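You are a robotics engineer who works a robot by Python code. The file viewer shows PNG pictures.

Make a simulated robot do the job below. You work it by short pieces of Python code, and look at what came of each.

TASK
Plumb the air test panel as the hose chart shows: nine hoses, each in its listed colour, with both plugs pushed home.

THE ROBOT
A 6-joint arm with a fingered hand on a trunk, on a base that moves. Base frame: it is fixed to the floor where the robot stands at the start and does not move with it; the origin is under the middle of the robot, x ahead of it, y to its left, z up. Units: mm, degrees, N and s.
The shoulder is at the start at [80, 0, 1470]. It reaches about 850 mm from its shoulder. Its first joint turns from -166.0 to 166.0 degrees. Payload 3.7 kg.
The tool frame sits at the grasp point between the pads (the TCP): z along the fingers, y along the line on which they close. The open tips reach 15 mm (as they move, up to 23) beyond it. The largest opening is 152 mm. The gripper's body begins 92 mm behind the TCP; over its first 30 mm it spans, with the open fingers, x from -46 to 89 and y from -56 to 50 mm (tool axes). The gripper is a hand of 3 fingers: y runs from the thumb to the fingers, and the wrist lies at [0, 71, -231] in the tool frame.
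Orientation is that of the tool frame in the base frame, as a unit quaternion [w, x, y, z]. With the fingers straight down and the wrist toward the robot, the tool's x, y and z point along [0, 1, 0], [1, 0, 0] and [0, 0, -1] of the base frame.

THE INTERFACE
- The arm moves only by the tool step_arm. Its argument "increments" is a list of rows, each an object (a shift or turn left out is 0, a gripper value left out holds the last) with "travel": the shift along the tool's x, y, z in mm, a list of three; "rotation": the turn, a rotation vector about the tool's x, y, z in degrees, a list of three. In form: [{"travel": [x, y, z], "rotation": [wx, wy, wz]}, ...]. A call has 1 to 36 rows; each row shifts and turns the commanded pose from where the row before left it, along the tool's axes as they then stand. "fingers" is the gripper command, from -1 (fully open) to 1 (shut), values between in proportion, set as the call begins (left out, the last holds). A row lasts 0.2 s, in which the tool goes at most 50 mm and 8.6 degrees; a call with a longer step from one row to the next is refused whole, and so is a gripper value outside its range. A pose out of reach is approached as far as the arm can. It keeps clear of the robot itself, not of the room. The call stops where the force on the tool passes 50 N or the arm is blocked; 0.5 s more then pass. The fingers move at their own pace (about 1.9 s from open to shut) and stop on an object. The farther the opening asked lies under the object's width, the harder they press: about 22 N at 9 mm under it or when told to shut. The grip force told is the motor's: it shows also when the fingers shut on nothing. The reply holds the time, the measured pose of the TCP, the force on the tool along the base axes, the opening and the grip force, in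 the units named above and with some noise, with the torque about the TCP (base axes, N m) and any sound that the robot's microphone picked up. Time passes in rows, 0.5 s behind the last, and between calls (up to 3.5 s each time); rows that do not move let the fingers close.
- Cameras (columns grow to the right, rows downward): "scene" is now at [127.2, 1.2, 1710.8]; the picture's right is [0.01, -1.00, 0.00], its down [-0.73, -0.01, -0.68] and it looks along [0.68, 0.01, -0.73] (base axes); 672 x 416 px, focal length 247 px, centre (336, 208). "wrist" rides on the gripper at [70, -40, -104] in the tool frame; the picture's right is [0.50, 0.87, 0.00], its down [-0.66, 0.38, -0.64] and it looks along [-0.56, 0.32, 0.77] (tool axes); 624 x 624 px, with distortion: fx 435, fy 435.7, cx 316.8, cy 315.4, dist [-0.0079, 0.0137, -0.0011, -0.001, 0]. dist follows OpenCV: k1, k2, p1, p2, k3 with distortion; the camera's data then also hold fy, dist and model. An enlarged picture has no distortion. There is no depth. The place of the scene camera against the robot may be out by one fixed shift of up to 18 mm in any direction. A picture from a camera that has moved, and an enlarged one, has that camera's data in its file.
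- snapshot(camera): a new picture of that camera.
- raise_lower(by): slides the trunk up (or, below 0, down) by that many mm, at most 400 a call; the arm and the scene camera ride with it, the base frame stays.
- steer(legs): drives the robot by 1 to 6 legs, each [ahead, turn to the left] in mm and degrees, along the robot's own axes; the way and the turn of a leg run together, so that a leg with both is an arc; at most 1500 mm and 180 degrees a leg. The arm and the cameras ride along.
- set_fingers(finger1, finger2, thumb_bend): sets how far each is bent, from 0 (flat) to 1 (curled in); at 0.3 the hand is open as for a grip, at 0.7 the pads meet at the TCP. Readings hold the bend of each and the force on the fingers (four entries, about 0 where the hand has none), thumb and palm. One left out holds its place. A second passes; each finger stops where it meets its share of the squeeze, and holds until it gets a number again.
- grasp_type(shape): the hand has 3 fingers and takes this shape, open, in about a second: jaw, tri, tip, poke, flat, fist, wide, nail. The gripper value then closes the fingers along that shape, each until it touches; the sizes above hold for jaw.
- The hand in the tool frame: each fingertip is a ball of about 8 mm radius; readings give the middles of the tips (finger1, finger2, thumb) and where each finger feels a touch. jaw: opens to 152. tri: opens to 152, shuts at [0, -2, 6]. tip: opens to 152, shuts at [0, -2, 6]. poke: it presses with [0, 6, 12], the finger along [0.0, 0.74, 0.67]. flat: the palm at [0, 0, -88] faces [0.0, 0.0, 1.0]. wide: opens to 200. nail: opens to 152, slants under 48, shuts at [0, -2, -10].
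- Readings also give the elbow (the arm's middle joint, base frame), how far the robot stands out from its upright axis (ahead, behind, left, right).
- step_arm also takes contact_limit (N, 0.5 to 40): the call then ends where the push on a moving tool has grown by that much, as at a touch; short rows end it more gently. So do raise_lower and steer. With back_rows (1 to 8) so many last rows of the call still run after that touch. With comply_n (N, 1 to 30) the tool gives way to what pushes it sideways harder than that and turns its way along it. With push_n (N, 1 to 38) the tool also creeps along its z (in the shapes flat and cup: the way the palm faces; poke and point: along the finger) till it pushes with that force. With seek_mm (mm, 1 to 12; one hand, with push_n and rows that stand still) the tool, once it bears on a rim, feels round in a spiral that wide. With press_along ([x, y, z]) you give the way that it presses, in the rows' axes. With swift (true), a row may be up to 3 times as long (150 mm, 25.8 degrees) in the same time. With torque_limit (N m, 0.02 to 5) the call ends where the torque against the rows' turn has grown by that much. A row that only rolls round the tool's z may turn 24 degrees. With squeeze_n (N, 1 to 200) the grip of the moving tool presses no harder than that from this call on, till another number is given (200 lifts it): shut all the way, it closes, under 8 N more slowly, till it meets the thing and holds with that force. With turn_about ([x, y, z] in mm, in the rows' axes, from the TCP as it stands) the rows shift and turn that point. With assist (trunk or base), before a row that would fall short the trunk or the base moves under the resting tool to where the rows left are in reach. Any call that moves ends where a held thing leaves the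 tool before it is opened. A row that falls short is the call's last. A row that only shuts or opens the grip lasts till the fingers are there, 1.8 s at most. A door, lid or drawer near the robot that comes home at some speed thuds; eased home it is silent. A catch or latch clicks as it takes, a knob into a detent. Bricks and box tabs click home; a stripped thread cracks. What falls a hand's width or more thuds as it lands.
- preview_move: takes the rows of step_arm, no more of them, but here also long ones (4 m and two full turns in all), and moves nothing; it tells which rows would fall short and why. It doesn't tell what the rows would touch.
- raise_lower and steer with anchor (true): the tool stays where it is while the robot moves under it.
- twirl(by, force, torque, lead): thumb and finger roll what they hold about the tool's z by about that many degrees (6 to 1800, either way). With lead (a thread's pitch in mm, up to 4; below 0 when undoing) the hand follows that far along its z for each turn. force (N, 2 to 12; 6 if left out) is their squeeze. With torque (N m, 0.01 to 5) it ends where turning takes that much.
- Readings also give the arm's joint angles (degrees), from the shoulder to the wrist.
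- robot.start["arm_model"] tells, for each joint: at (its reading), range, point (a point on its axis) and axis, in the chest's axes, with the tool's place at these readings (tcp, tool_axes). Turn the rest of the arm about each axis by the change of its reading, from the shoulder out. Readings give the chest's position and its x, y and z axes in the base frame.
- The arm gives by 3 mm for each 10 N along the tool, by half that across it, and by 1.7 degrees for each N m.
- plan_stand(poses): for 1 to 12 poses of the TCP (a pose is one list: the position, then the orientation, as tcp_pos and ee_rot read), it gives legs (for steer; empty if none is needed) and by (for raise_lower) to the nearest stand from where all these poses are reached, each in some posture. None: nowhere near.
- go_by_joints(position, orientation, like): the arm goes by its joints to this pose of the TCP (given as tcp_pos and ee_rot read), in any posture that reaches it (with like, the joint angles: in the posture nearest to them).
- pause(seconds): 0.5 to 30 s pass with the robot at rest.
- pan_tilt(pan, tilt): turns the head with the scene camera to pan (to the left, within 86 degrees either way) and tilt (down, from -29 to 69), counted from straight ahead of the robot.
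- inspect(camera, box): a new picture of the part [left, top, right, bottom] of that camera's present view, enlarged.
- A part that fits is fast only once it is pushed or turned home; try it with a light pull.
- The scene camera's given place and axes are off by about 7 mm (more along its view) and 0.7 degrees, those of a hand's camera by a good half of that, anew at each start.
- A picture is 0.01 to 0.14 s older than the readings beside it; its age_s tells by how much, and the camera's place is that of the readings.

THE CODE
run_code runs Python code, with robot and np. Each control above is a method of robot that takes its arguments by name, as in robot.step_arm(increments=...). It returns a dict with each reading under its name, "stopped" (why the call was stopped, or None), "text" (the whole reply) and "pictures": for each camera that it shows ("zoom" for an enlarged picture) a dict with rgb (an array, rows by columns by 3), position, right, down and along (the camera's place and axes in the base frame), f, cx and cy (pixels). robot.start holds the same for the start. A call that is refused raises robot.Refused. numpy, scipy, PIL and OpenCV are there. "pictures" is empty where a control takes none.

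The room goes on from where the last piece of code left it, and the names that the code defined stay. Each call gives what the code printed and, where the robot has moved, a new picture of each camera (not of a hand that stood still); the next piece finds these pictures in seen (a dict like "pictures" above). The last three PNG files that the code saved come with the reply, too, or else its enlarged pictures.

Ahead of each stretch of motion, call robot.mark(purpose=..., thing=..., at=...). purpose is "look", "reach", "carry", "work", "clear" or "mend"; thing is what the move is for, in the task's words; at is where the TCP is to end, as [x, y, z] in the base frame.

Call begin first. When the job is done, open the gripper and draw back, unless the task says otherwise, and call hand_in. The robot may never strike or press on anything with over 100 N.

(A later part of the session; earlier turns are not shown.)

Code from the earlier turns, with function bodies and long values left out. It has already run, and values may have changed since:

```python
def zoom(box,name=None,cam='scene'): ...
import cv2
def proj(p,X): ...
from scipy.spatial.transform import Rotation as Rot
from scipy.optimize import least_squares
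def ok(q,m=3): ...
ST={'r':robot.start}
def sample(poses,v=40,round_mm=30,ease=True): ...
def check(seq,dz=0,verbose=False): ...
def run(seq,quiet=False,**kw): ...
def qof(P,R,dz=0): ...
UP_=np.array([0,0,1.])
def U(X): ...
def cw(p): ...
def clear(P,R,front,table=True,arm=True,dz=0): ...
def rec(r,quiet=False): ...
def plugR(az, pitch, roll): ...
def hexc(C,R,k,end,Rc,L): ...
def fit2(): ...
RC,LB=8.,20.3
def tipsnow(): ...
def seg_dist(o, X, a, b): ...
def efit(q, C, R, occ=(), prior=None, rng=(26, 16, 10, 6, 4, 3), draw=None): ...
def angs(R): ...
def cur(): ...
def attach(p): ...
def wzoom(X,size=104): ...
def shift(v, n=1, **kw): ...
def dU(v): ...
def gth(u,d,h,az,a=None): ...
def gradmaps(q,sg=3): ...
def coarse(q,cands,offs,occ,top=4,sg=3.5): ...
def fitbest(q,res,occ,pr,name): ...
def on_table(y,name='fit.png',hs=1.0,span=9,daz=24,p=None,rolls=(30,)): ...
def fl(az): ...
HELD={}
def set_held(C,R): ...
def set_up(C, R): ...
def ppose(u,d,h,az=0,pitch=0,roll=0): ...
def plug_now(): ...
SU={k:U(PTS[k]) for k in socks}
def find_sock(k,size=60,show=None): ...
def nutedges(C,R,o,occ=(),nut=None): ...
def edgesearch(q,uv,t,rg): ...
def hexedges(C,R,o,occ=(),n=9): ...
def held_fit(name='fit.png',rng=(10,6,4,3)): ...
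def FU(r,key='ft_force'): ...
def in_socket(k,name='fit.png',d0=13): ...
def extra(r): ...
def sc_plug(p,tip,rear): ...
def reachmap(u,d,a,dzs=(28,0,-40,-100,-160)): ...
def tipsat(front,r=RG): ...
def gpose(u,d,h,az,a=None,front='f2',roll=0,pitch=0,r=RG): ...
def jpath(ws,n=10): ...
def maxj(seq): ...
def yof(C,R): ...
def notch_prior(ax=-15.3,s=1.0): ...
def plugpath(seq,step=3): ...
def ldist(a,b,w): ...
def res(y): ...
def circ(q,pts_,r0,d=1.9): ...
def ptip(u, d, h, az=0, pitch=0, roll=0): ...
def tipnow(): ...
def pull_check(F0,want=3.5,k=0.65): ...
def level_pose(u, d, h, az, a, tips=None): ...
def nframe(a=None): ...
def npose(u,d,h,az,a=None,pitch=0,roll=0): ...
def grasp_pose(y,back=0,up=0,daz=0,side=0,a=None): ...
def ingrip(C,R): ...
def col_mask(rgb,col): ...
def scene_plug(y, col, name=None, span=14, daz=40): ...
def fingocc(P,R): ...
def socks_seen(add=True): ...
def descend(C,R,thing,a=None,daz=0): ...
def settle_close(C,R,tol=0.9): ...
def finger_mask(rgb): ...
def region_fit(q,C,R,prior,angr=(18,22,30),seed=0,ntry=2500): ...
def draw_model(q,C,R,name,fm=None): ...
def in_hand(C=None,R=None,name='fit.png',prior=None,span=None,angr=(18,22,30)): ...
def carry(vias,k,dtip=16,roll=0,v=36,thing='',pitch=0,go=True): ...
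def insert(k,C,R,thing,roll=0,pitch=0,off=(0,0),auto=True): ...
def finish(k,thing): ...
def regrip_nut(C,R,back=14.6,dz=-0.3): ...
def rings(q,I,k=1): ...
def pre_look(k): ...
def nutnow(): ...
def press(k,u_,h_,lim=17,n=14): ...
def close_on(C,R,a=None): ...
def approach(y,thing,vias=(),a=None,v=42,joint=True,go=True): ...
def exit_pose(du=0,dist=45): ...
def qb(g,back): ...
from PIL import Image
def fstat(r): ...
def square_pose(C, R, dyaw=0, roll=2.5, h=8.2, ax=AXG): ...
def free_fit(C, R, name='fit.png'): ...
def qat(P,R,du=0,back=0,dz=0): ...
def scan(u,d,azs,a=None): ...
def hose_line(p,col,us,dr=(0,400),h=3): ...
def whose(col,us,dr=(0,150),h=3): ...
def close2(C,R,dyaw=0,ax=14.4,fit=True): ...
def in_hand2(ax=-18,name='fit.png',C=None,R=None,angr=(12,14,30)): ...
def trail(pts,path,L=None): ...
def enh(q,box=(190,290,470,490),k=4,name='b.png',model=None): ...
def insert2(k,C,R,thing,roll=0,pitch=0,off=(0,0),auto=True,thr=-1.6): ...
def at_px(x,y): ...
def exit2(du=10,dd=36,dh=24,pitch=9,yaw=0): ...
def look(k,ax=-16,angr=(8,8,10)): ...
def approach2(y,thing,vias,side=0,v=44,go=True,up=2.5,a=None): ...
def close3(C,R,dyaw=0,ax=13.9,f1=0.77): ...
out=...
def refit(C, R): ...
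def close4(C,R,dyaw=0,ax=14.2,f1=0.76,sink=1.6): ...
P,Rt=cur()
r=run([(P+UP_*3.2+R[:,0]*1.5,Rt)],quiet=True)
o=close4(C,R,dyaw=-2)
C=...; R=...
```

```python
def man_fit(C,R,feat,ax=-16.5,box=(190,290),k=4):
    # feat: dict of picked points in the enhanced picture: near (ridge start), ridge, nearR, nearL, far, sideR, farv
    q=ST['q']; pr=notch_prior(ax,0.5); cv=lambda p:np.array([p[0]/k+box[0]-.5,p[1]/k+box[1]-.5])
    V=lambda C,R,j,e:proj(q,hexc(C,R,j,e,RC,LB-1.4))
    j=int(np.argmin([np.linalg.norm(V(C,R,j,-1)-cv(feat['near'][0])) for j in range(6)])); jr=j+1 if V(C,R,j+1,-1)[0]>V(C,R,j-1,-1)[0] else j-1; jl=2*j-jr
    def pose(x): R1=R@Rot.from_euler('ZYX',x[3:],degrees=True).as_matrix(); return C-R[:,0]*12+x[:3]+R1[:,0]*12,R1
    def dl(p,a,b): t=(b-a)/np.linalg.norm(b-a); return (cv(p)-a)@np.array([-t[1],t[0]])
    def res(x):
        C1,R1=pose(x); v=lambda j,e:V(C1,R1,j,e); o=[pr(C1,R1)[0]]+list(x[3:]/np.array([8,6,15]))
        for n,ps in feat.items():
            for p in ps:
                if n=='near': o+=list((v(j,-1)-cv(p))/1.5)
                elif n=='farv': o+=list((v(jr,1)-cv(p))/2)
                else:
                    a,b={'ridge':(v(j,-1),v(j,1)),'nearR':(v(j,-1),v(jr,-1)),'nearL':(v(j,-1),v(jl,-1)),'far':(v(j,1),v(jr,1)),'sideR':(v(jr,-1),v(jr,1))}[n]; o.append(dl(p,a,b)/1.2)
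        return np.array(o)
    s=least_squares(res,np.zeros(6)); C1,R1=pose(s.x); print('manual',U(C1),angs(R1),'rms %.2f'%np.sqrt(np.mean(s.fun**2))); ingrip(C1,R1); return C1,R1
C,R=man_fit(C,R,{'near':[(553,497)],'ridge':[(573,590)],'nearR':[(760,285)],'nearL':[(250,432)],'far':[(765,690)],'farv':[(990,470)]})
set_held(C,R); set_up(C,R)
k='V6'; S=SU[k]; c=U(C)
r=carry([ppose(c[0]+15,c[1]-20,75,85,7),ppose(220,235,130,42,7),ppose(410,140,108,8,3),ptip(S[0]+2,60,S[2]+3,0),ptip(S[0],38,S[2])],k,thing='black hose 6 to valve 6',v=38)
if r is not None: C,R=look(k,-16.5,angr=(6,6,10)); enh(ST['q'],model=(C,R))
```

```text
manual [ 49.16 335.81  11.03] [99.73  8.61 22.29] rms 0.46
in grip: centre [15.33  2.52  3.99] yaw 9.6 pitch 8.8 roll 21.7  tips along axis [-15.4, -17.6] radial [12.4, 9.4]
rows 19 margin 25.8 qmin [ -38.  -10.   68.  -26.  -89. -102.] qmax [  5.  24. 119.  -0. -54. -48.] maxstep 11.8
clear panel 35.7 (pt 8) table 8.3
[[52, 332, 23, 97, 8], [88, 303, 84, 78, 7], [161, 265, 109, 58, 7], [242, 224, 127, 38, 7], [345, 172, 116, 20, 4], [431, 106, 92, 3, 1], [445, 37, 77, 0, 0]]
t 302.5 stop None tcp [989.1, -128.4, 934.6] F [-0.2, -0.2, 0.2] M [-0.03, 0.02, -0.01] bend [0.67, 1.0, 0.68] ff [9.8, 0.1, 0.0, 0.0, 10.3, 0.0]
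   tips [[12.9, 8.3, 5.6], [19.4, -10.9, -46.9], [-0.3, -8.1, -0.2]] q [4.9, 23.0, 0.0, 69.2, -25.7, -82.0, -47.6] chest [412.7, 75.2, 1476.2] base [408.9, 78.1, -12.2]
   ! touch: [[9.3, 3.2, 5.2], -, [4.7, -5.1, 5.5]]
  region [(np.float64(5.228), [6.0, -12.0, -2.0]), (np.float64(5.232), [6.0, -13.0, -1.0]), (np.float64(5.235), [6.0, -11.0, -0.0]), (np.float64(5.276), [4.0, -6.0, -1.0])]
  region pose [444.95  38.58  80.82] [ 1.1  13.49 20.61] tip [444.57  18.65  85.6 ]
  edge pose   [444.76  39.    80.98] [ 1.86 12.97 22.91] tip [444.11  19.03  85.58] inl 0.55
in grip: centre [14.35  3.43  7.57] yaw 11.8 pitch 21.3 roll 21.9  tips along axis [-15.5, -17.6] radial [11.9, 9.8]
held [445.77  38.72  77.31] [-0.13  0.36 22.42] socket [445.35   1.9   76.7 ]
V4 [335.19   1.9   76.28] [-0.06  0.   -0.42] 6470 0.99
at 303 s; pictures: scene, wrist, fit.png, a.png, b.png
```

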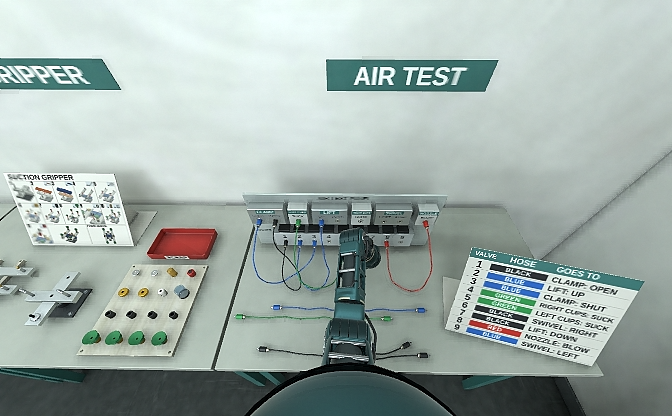

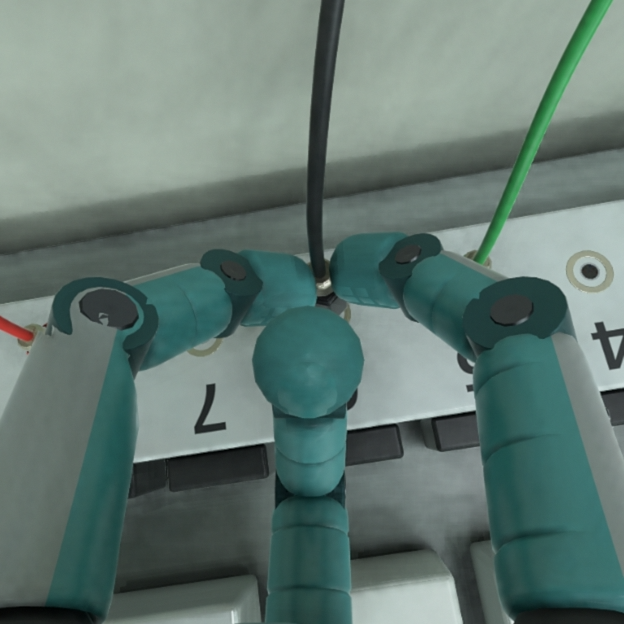

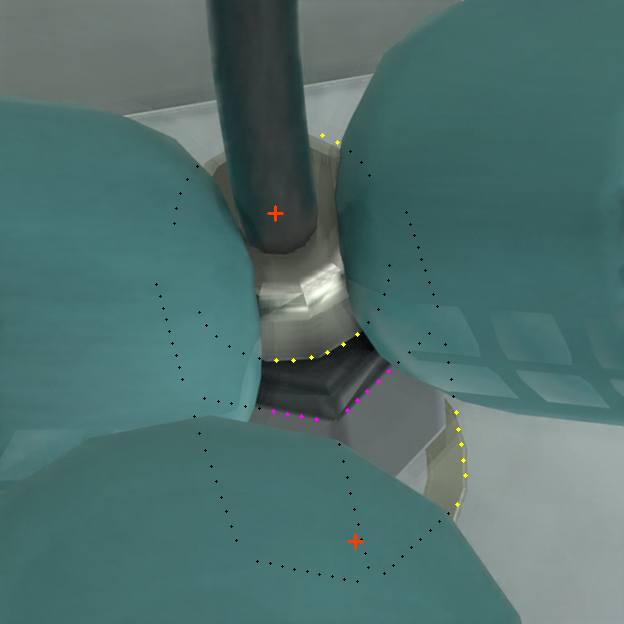

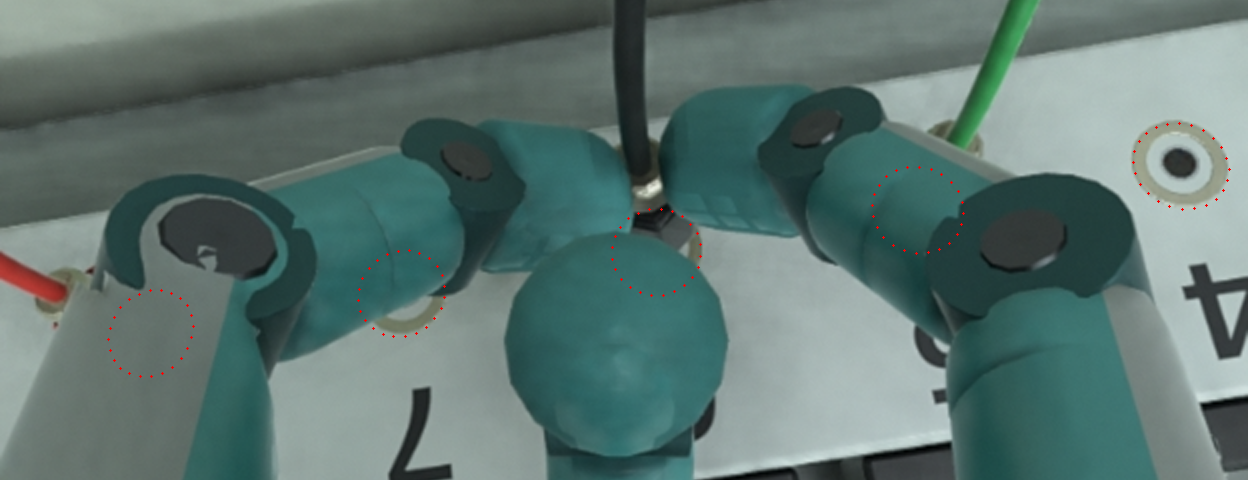

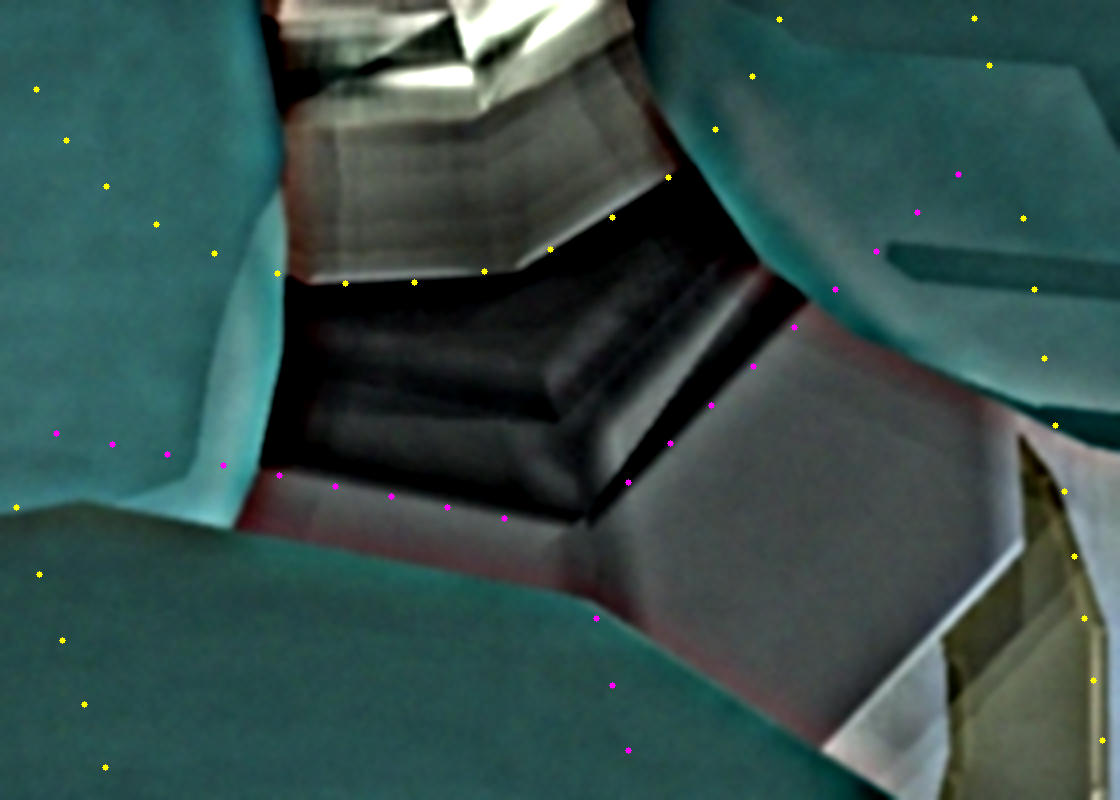

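```python
C,R=man_fit(*plug_now(),{'near':[(586,527)],'ridge':[(608,605)],'nearR':[(805,305)],'nearL':[(262,470)],'far':[(825,748)],'farv':[(1024,545)]})
SU['V6']=np.array([445.4,1.9,76.5])
def insert3(k,C,R,thing,roll=0,pitch=0,off=(0,0.3),up=1.2,thr=-1.6):
    set_held(C,R); HELD['up']=cur()[1].T@UP_; S=SU[k]; u_,h_=S[0]+off[0],S[2]+off[1]
    e=ptip(u_,-8.3,h_,pitch=pitch,roll=roll)
    seq=sample([cur(),ptip(u_,7,h_,pitch=pitch,roll=roll)],v=5.5,ease=False)+[ptip(u_,d,h_,pitch=pitch,roll=roll) for d in np.arange(5,-8,-1.7)]
    print('end clearance %.1f'%clear(*e,'f2')[0][0],qof(*e).round()); assert check(seq)
    robot.mark(purpose='work',thing=thing,at=[float(x) for x in e[0]])
    r=run(seq,contact_limit=4.5,quiet=True); t=tipnow(); print('fed: F',FU(r),'tip',t,'socket',S,r.get('heard'))
    if t[1]<S[1]+thr and press(k,u_,S[2]+0.3+up): return True
    return False
done=insert3('V6',C,R,'press black hose 6 home in valve 6')
print(done)
if done: finish('V6','black hose 6 in valve 6')
```

```text
manual [445.19  38.74  78.44] [ 0.05  2.85 21.07] rms 0.48
in grip: centre [15.05  3.07  5.1 ] yaw 9.8 pitch 11.2 roll 20.4  tips along axis [-15.5, -17.6] radial [11.9, 9.8]
end clearance 9.7 [  5.  31.  56. -26. -80. -46.]
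rows 11 margin 32.5 qmin [  5.  24.  57. -26. -83. -48.] qmax [  5.  31.  67. -26. -80. -46.] maxstep 2.4
STOPPED stopped in row 11: the force on the tool changed by as much as was asked; the commanded pose now lies on the row's line, as far along as the tool got
fed: F [ 0.33  0.54 -0.4 ] tip [445.78  -2.72  74.54] socket [445.4   1.9  76.5] None
nut [445.77  33.28  74.73] corr -0.4 2.5
STOPPED stopped in row 14: the force on the tool changed by as much as was asked; the commanded pose now lies on the row's line, as far along as the tool got
pressed: F [-2.6   3.04 -0.3 ] nut [443.92  26.05  75.59] heard snap ff [11.0, 0.0, 0.0, 0.1, 7.2, 0.0]
True
pull [-2.01 -1.04  0.82] ff [9.4, 0.1, 0.0, 0.0, 7.4, 0.0] tips [[434.6, 27.6, 73.5], [454.1, 30.1, 78.9]] None
[[20.3, 10.6, 5.9], [19.4, -10.9, -46.9], [-0.1, -19.7, -1.2]] None
in socket [444.77  10.21  75.57] [ 1.29  0.96 17.39] inl 0.87 sc 0.62 pin at face [-0.82  0.   -0.79]
at 311 s; pictures: scene, wrist, a.png
```

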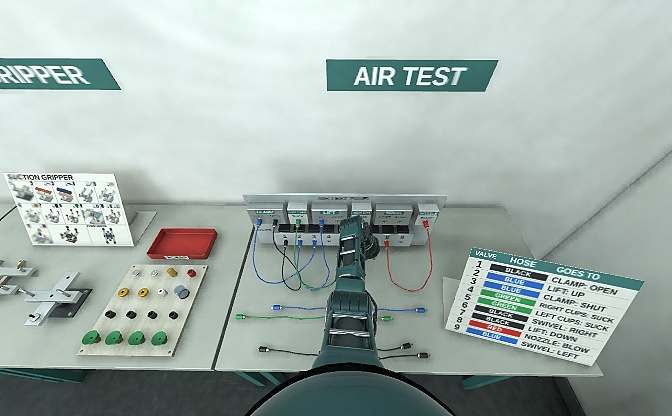

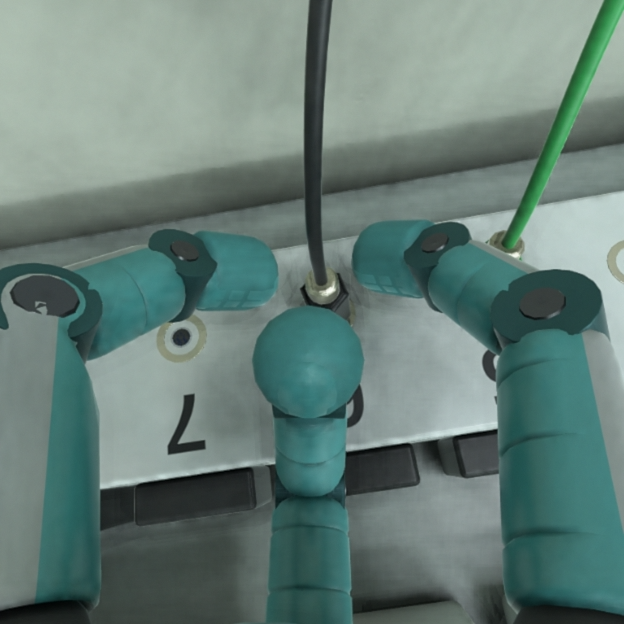

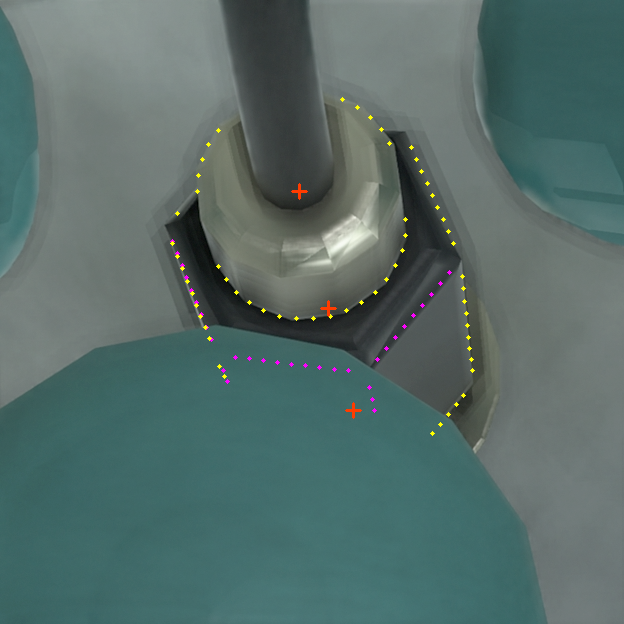

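```python
p=zoom([330,290,470,380],'s.png')
X=at_px(407,346); yR=scene_plug([X[0],X[1],-70],'black','b.png'); scan(yR[0],yR[1],[yR[2]])
print(hose_line(p,'black',range(520,620,15),(300,400)))
```

```text
scene plug [587.04 341.34 -72.  ] score 0.71
-72.0 trunk -110 0 clear 139 pt 8 [ 18. -12.  95. -31. -91.   4.]
[(520, [353.0, 355.2, 356.8, 374.0]), (535, [351.0, 353.5, 371.5]), (550, [349.2, 369.0, 371.0]), (565, [346.0, 349.2, 367.5, 369.5]), (580, [342.0, 351.0, 368.0]), (595, [339.0, 367.0]), (610, [365.0, 367.5])]
at 311 s; pictures: s.png, b.png
```

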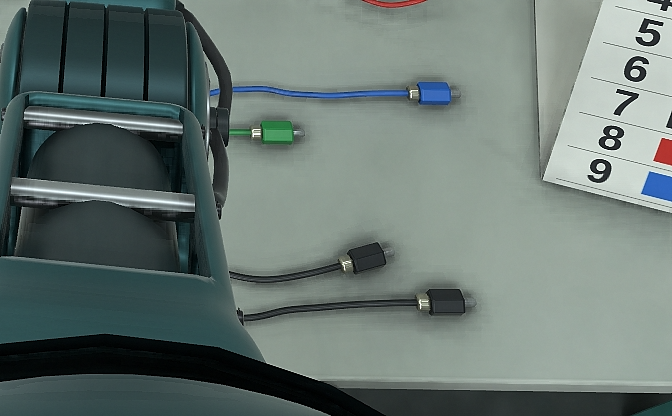

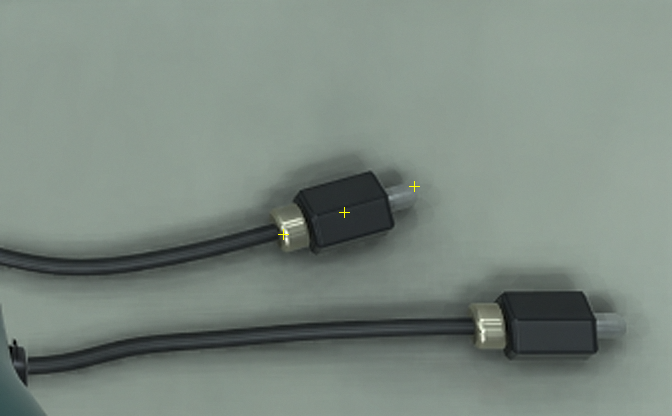

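```python
y=[yR[0]-0.5,yR[1]+1,yR[2]]
out=approach2(y,'second plug of black hose 6',[exit2(8,42,28,5),npose(515,215,110,-35,pitch=5)],side=7)
```

```text
rows 14 margin 15.8 qmin [  5. -13.  64. -33. -99. -50.] qmax [ 17.  27. 110. -25. -83.   6.] maxstep 15.5
clear panel 26.0 (pt 8) table 1.1
[[451, 41, 88], [477, 109, 100], [508, 189, 109], [532, 249, 96], [551, 305, 68], [563, 345, 33], [569, 347, 18]]
[-0.25  0.26  1.1 ] [0.0, 0.0, 0.0, 0.1, 0.0, 0.1] [[560.3, 333.0, 9.4], [571.2, 368.0, 10.5]]
plug [585.54 343.25   8.12] [-75.71  -0.16  29.89] inliers 0.91 score 0.80
in grip: centre [16.69 -0.14 -3.53] yaw -3.8 pitch -0.1 roll 30.2  tips along axis [-22.0, -20.0] radial [16.2, 20.6]
at 314 s; pictures: scene, wrist, fit.png
```

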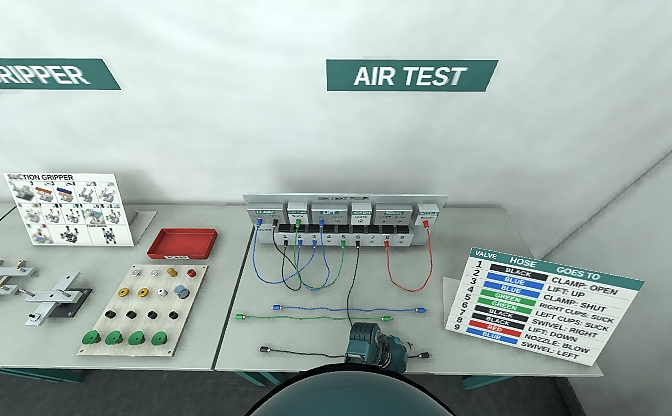

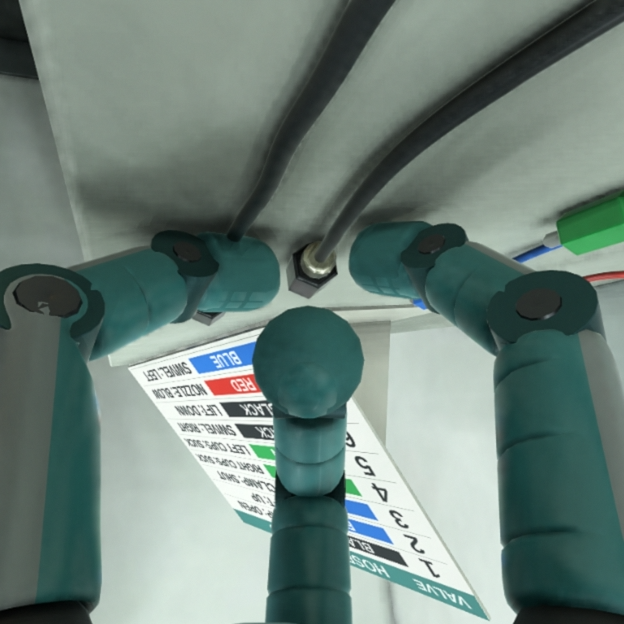

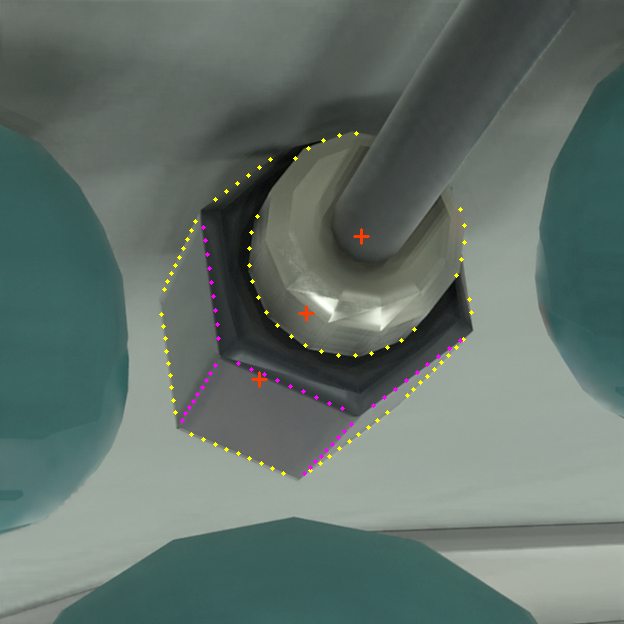

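```python
C,R=out; o=close4(C,R,dyaw=1,sink=1.1)
if o: C,R=o
```

```text
half [16.4, 9.0, 5.8] [0.7, -14.1, -0.7]
trim [ 1.92 -0.69 -3.69] [ 17. -12.  94. -30. -92.   7.] clear 142
[-0.61  0.03 -0.1 ] [0.0, 0.0, 0.1, 0.0, 0.0, 0.0] tips [[-18.2, 14.3, -0.6], [-17.3, -14.3, 1.3]]
[0.14 0.4  0.44] [12.2, 0.0, 0.0, 0.0, 13.7, 0.0] [0.69, 1.0, 0.68] [9.9 5.7 3.7] [ 0.  -9.8  2.2] diff [ 9.9 15.5  1.5] [[568.0, 340.4, 10.9], [574.5, 357.6, 9.8]]
tips apart 18.5
  region [(np.float64(4.022), [4.0, -2.0, 5.0]), (np.float64(4.023), [-1.0, 2.0, 4.0]), (np.float64(4.023), [5.0, -1.0, 5.0]), (np.float64(4.027), [4.0, -4.0, 9.0])]
  region pose [588.05 341.58  11.41] [-64.87  12.28  49.84] tip [606.19 333.07  15.77]
  edge pose   [588.22 341.78  11.4 ] [-64.93  11.64  48.23] tip [606.4  333.27  15.54] inl 0.78
in grip: centre [17.71  1.35  2.37] yaw 9.7 pitch 11.6 roll 48.1  tips along axis [-17.4, -19.1] radial [10.3, 8.8]
pinch mid in plug frame [-18.26   2.46   1.29]
at 317 s; pictures: scene, wrist, fit.png, b.png
```

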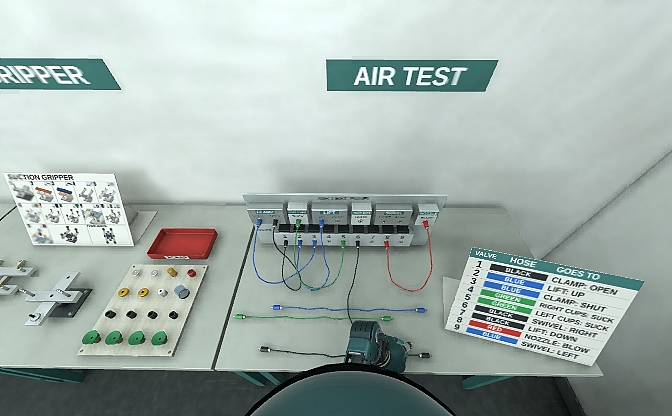

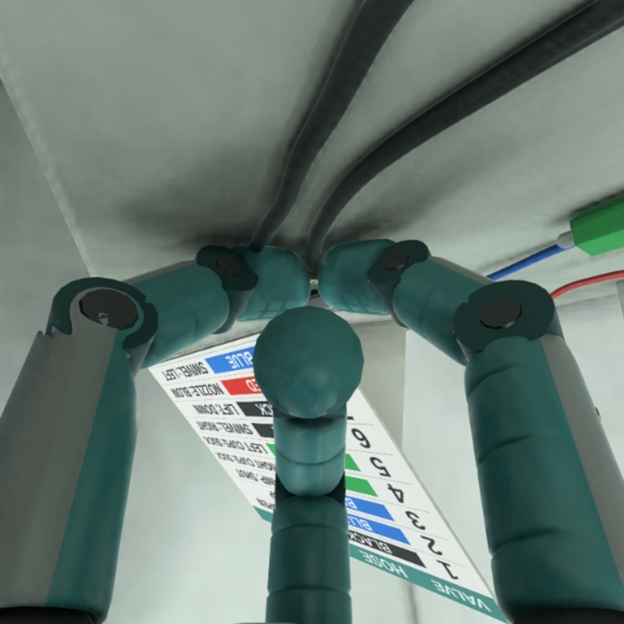

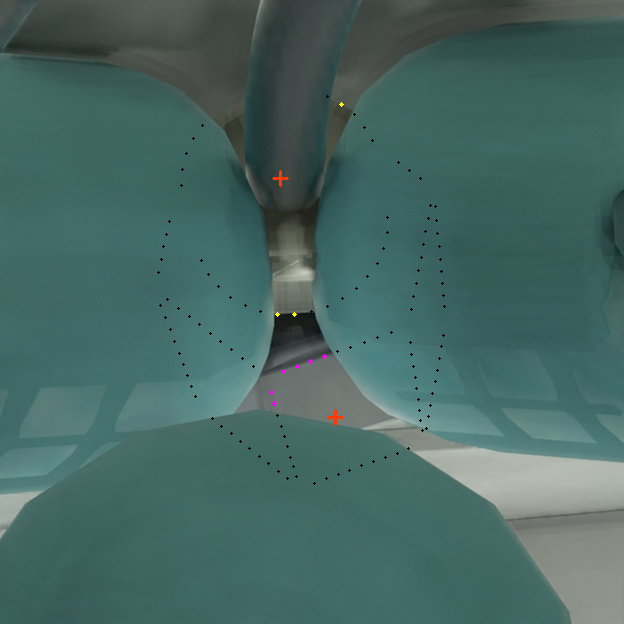

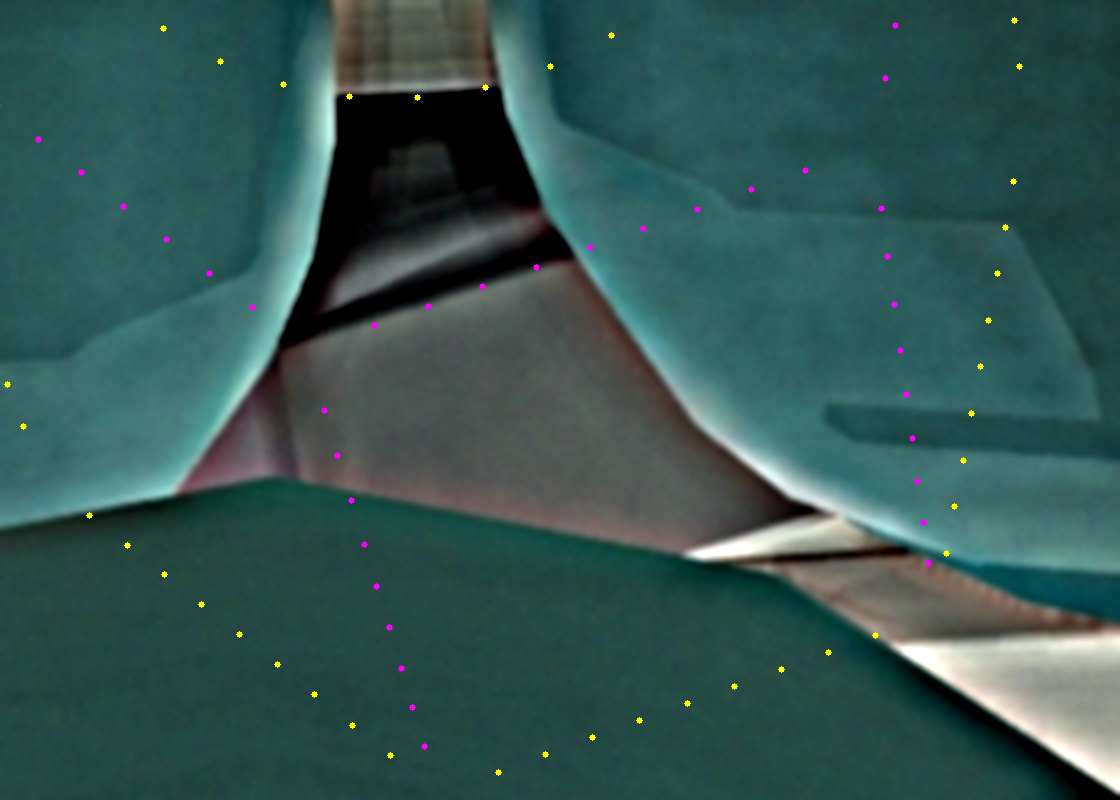

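```python
C,R=man_fit(C,R,{'near':[(280,352)],'ridge':[(300,478)],'nearR':[(575,258)],'far':[(688,553),(825,510)]},ax=-18.5)
set_held(C,R); set_up(C,R)
k='SWR'; S=SU[k]; c=U(C)
r=carry([ppose(c[0]-8,c[1]-12,70,-58,6),ppose(578,215,150,-22,9),ptip(S[0],85,S[2]-4,-3,4),ptip(S[0],40,S[2])],k,dtip=17,thing='black hose 6 to SWIVEL RIGHT',v=38)
def look2(k,ax):
    P,Rt=cur(); C,R=plug_now(); p=wzoom(C-R[:,0]*3); ST['q']=cw(p); enh(ST['q'],model=(C,R)); print('held',U(C),angs(R),'socket',SU[k]); socks_seen(add=False)
    w=attach(robot.snapshot(camera='wrist')['pictures']['wrist']); I=cv2.resize(np.ascontiguousarray(w['rgb']),None,fx=2,fy=2,interpolation=cv2.INTER_CUBIC)
    Image.fromarray(rings(cw(w),I,2)[380:860]).save('a.png'); return C,R
if r is not None: C,R=look2(k,-18.5)
```

```text
manual [588.64 342.28  10.21] [-67.75   6.56  50.43] rms 0.24
in grip: centre [17.99  0.75  1.17] yaw 6.9 pitch 6.5 roll 50.3  tips along axis [-18.2, -18.8] radial [10.0, 9.0]
rows 14 margin 17.5 qmin [ 17. -15.  85. -32. -98. -76.] qmax [ 27.  30. 118. -18. -90.   3.] maxstep 9.3
clear panel 40.0 (pt 8) table 12.9
[[587, 339, 24, -65, 6], [580, 296, 93, -48, 7], [579, 233, 137, -28, 9], [581, 142, 181, -9, 6], [584, 50, 202, 0, 0]]
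t 320.1 stop None tcp [957.5, -262.3, 1063.2] F [-0.1, -1.0, -0.7] M [-0.03, -0.01, -0.03] bend [0.7, 1.0, 0.68] ff [12.0, 0.0, 0.1, 0.1, 13.1, 0.1]
   tips [[9.9, 5.7, 3.7], [19.4, -10.9, -46.9], [0.0, -9.8, 2.2]] q [23.5, 29.6, 0.0, 85.1, -18.7, -92.6, -74.2] chest [413.3, 75.3, 1476.3] base [408.9, 78.1, -12.2]
   ! touch: [[8.3, 1.2, 6.4], -, [4.9, -7.1, 9.5]]
held [585.14  37.33 203.41] [-0.    0.65 50.62] socket [583.72   1.9  201.95]
V7 [499.85   1.9   77.83] [-0.55  0.    1.13] 3937 0.98
V9 [608.97   1.9   77.74] [-1.53  0.    1.04] 3972 0.98
at 320 s; pictures: scene, wrist, b.png, a.png
```

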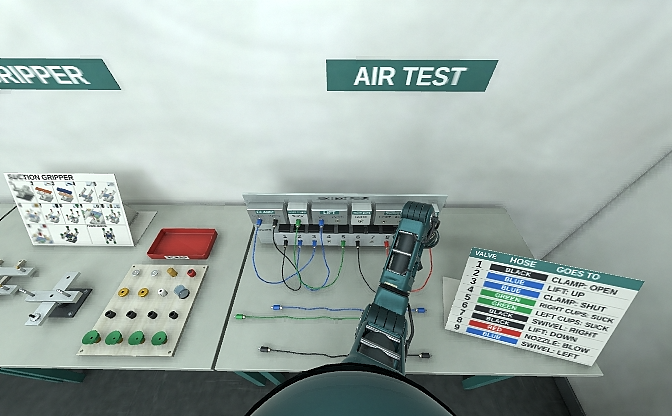

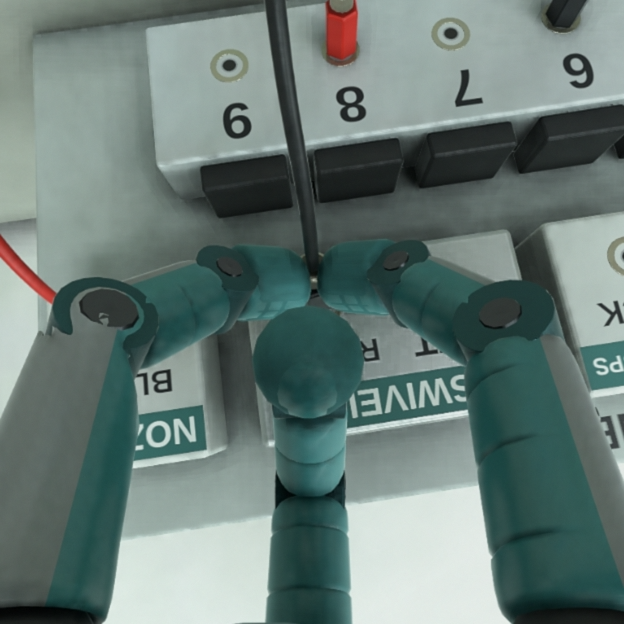

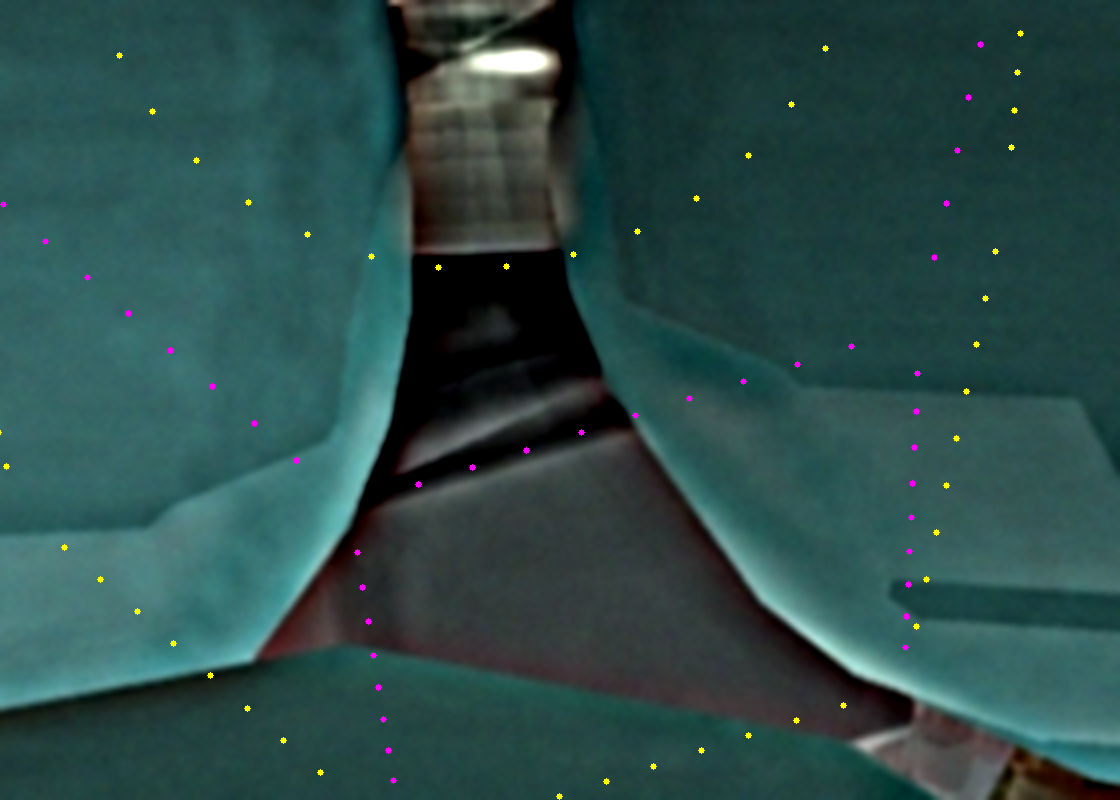

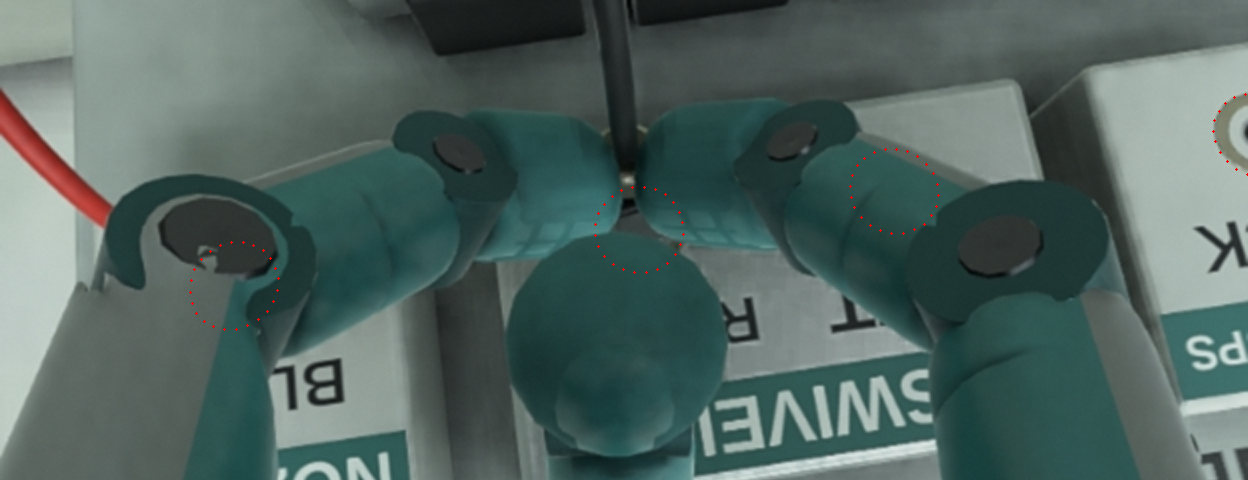

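```python
C,R=man_fit(C,R,{'near':[(358,512)],'ridge':[(372,645)],'nearR':[(632,428)],'far':[(852,745)],'farv':[(917,724)]},ax=-18.5)
SU['SWR']=np.array([583.2,1.9,201.9])
done=insert3('SWR',C,R,'press black hose 6 home in SWIVEL RIGHT',up=0.6)
print(done)
if done: finish('SWR','black hose 6 in SWIVEL RIGHT')
```

```text
manual [585.01  37.28 203.81] [-0.13  3.02 51.32] rms 0.28
in grip: centre [17.98  0.88  1.57] yaw 6.8 pitch 8.9 roll 51.0  tips along axis [-18.1, -18.8] radial [9.9, 9.2]
end clearance 12.5 [ 22.  36.  75. -20. -92. -73.]
rows 12 margin 21.3 qmin [ 22.  30.  76. -20. -94. -74.] qmax [ 23.  35.  84. -19. -92. -73.] maxstep 1.4
STOPPED stopped in row 12: the force on the tool changed by as much as was asked; the commanded pose now lies on the row's line, as far along as the tool got
fed: F [-0.61  3.21 -1.1 ] tip [583.52  -4.14 201.97] socket [583.2   1.9 201.9] None
nut [583.47  31.86 202.27] corr -0.3 0.2
STOPPED stopped in row 14: the force on the tool changed by as much as was asked; the commanded pose now lies on the row's line, as far along as the tool got
pressed: F [-1.47  6.68  0.1 ] nut [582.35  25.42 201.55] heard snap ff [12.8, 0.0, 0.1, 0.1, 8.1, 0.0]
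True
pull [-1.73 -1.5   1.25] ff [9.0, 0.1, 0.1, 0.1, 7.5, 0.1] tips [[573.5, 27.8, 204.4], [591.7, 30.5, 203.3]] None
[[19.1, 10.9, 5.8], [19.4, -10.9, -46.9], [-0.6, -20.9, 0.3]] None
in socket [583.28  11.46 201.46] [ 0.59  1.29 52.61] inl 0.81 sc 0.59 pin at face [-0.02  0.   -0.22]
at 329 s; pictures: scene, wrist, a.png
```

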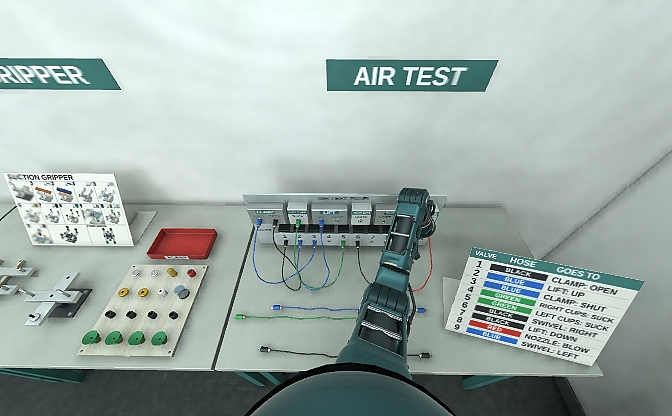

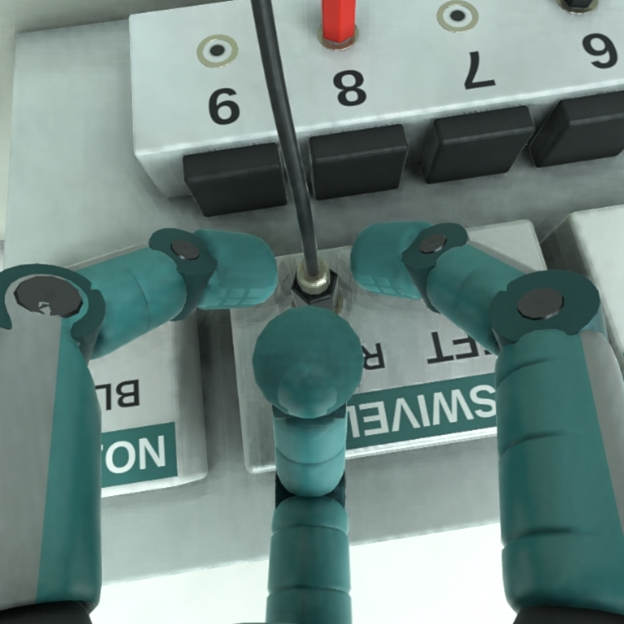

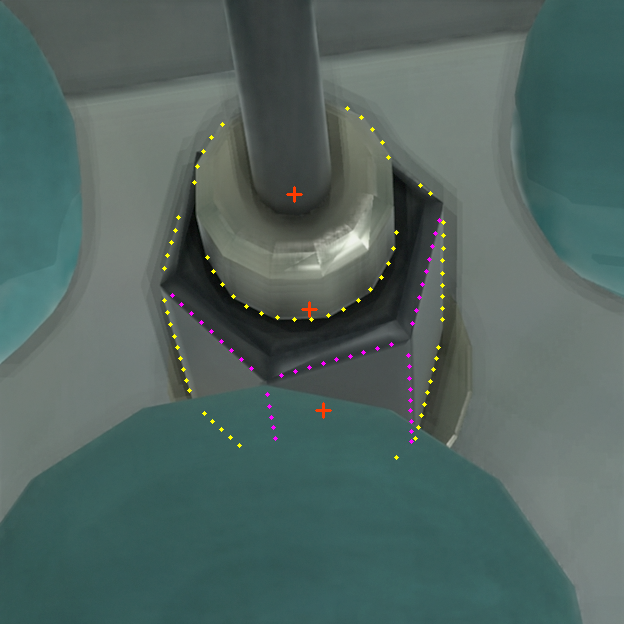

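```python
X=at_px(240,317); yE=scene_plug([X[0],X[1],90],'green','b.png')
y=[yE[0]+1,yE[1]-0.5,yE[2]]
out=approach2(y,'left plug of green hose 4',[exit2(0,42,26,9),npose(450,170,210,12,pitch=16),npose(220,245,135,55,pitch=8)],v=46)
p=zoom([225,185,485,385],'s.png')
```

```text
scene plug [ 40.09 261.32  88.  ] score 1.01
rows 17 margin 21.4 qmin [ -32.  -11.   70.  -19.  -94. -110.] qmax [ 25.  32. 123.   5. -49. -74.] maxstep 14.3
clear panel 31.5 (pt 8) table 2.6
[[585, 44, 217], [542, 97, 215], [471, 153, 212], [388, 174, 197], [304, 196, 171], [228, 237, 144], [154, 239, 98], [78, 255, 58], [57, 259, 20]]
[-0.13  0.34  0.1 ] [0.0, 0.1, 0.1, 0.1, 0.0, 0.0] [[62.7, 276.4, 10.1], [62.7, 238.8, 9.5]]
plug [ 42.06 259.98   8.61] [89.54 -0.01 30.07] inliers 0.91 score 0.80
in grip: centre [16.11  1.72 -3.59] yaw 1.3 pitch -0.4 roll 30.1  tips along axis [-20.7, -20.5] radial [16.3, 21.4]
at 333 s; pictures: scene, wrist, b.png, fit.png, s.png
```

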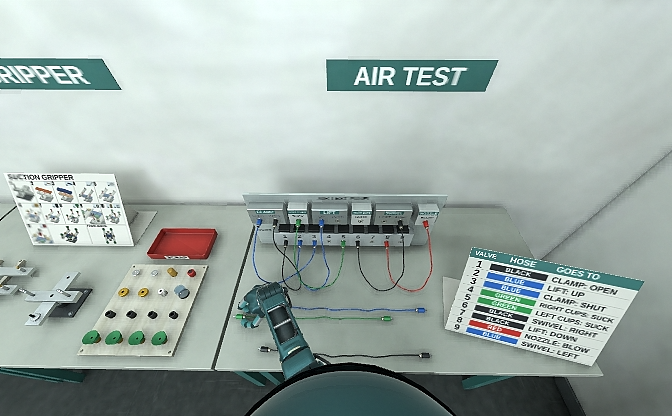

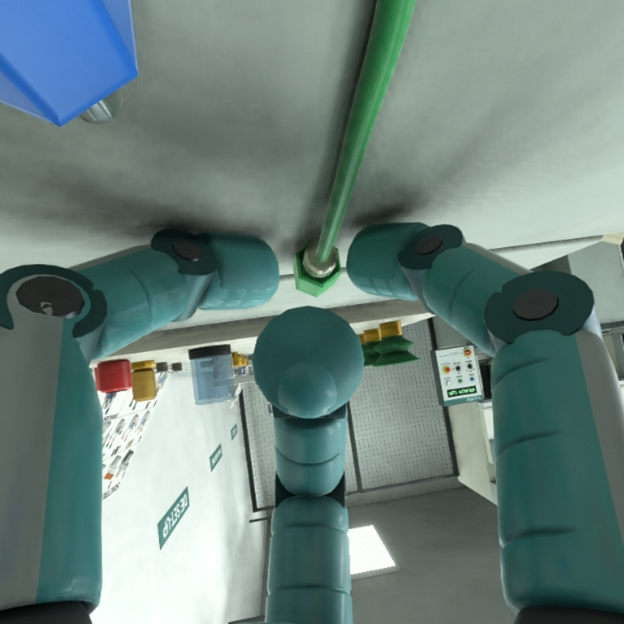

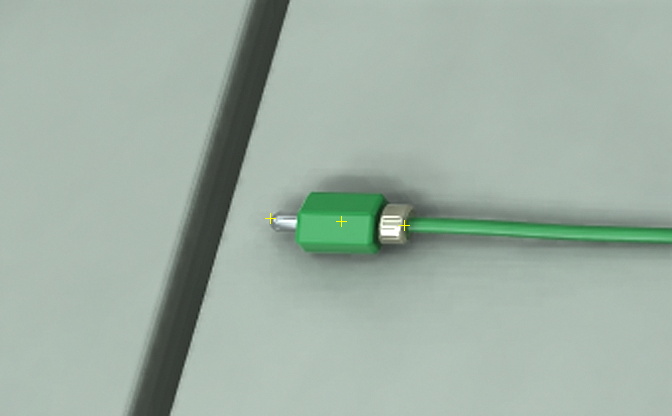

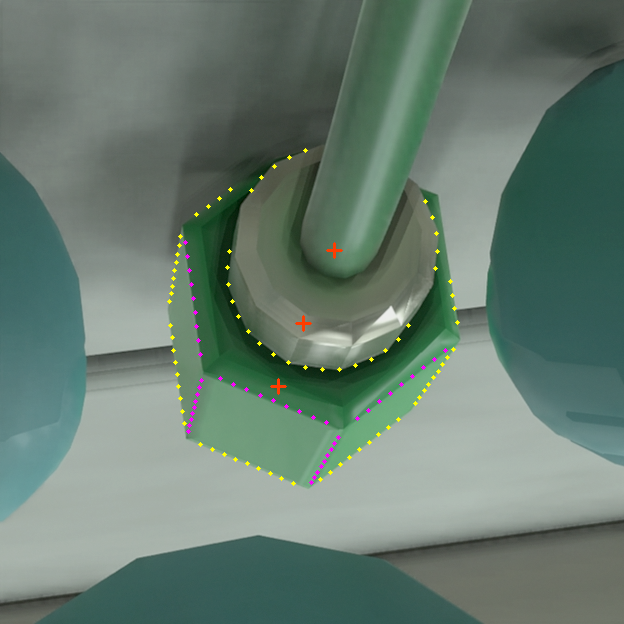

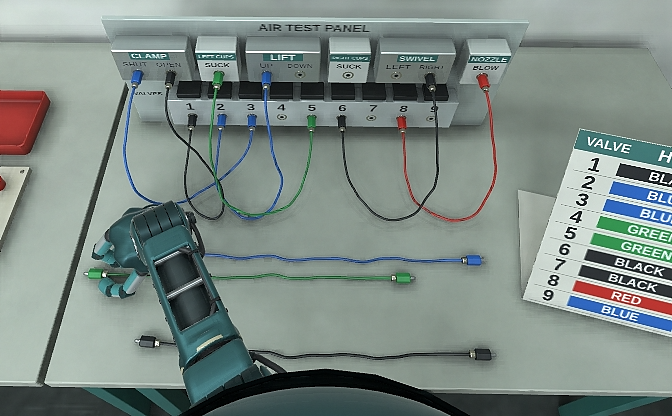

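```python
C,R=out; o=close4(C,R,dyaw=0,sink=1.4)
if o: C,R=o
```

```text
half [15.7, 8.9, 5.8] [0.0, -14.5, -1.5]
trim [-2.64  1.57 -3.73] [ -31.   12.   67.    6.  -48. -112.] clear 182
[-0.33  0.79  0.1 ] [0.0, 0.0, 0.0, 0.0, 0.0, 0.0] tips [[-14.9, 15.7, -0.1], [-15.4, -13.3, 2.1]]
  again [ 0.62 -0.45  0.2 ] tips [[-17.5, 15.9, -0.2], [-18.0, -13.1, 2.0]]
[ 0.65 -0.49  0.71] [13.1, 0.0, 0.0, 0.1, 13.1, 0.1] [0.69, 1.0, 0.68] [10.7  5.7  4.2] [-0.1 -9.2  1.7] diff [10.8 14.9  2.5] [[58.9, 271.2, 10.1], [57.4, 252.7, 10.4]]
tips apart 18.6
  region [(np.float64(5.001), [-0.0, 1.0, 3.0]), (np.float64(5.007), [-2.0, -2.0, -0.0]), (np.float64(5.009), [2.0, 3.0, 3.0]), (np.float64(5.017), [3.0, -5.0, 5.0])]
  region pose [ 39.92 264.2   10.27] [98.27  6.88 48.33] tip [ 19.78 267.13  12.72]
  edge pose   [ 39.92 264.37  10.3 ] [97.95  6.57 49.52] tip [ 19.75 267.19  12.65] inl 0.88
in grip: centre [17.43  2.    1.4 ] yaw 8.9 pitch 6.7 roll 49.0  tips along axis [-17.7, -18.8] radial [9.6, 9.4]
pinch mid in plug frame [-18.24   1.66   1.21]
at 336 s; pictures: scene, wrist, fit.png, b.png
```

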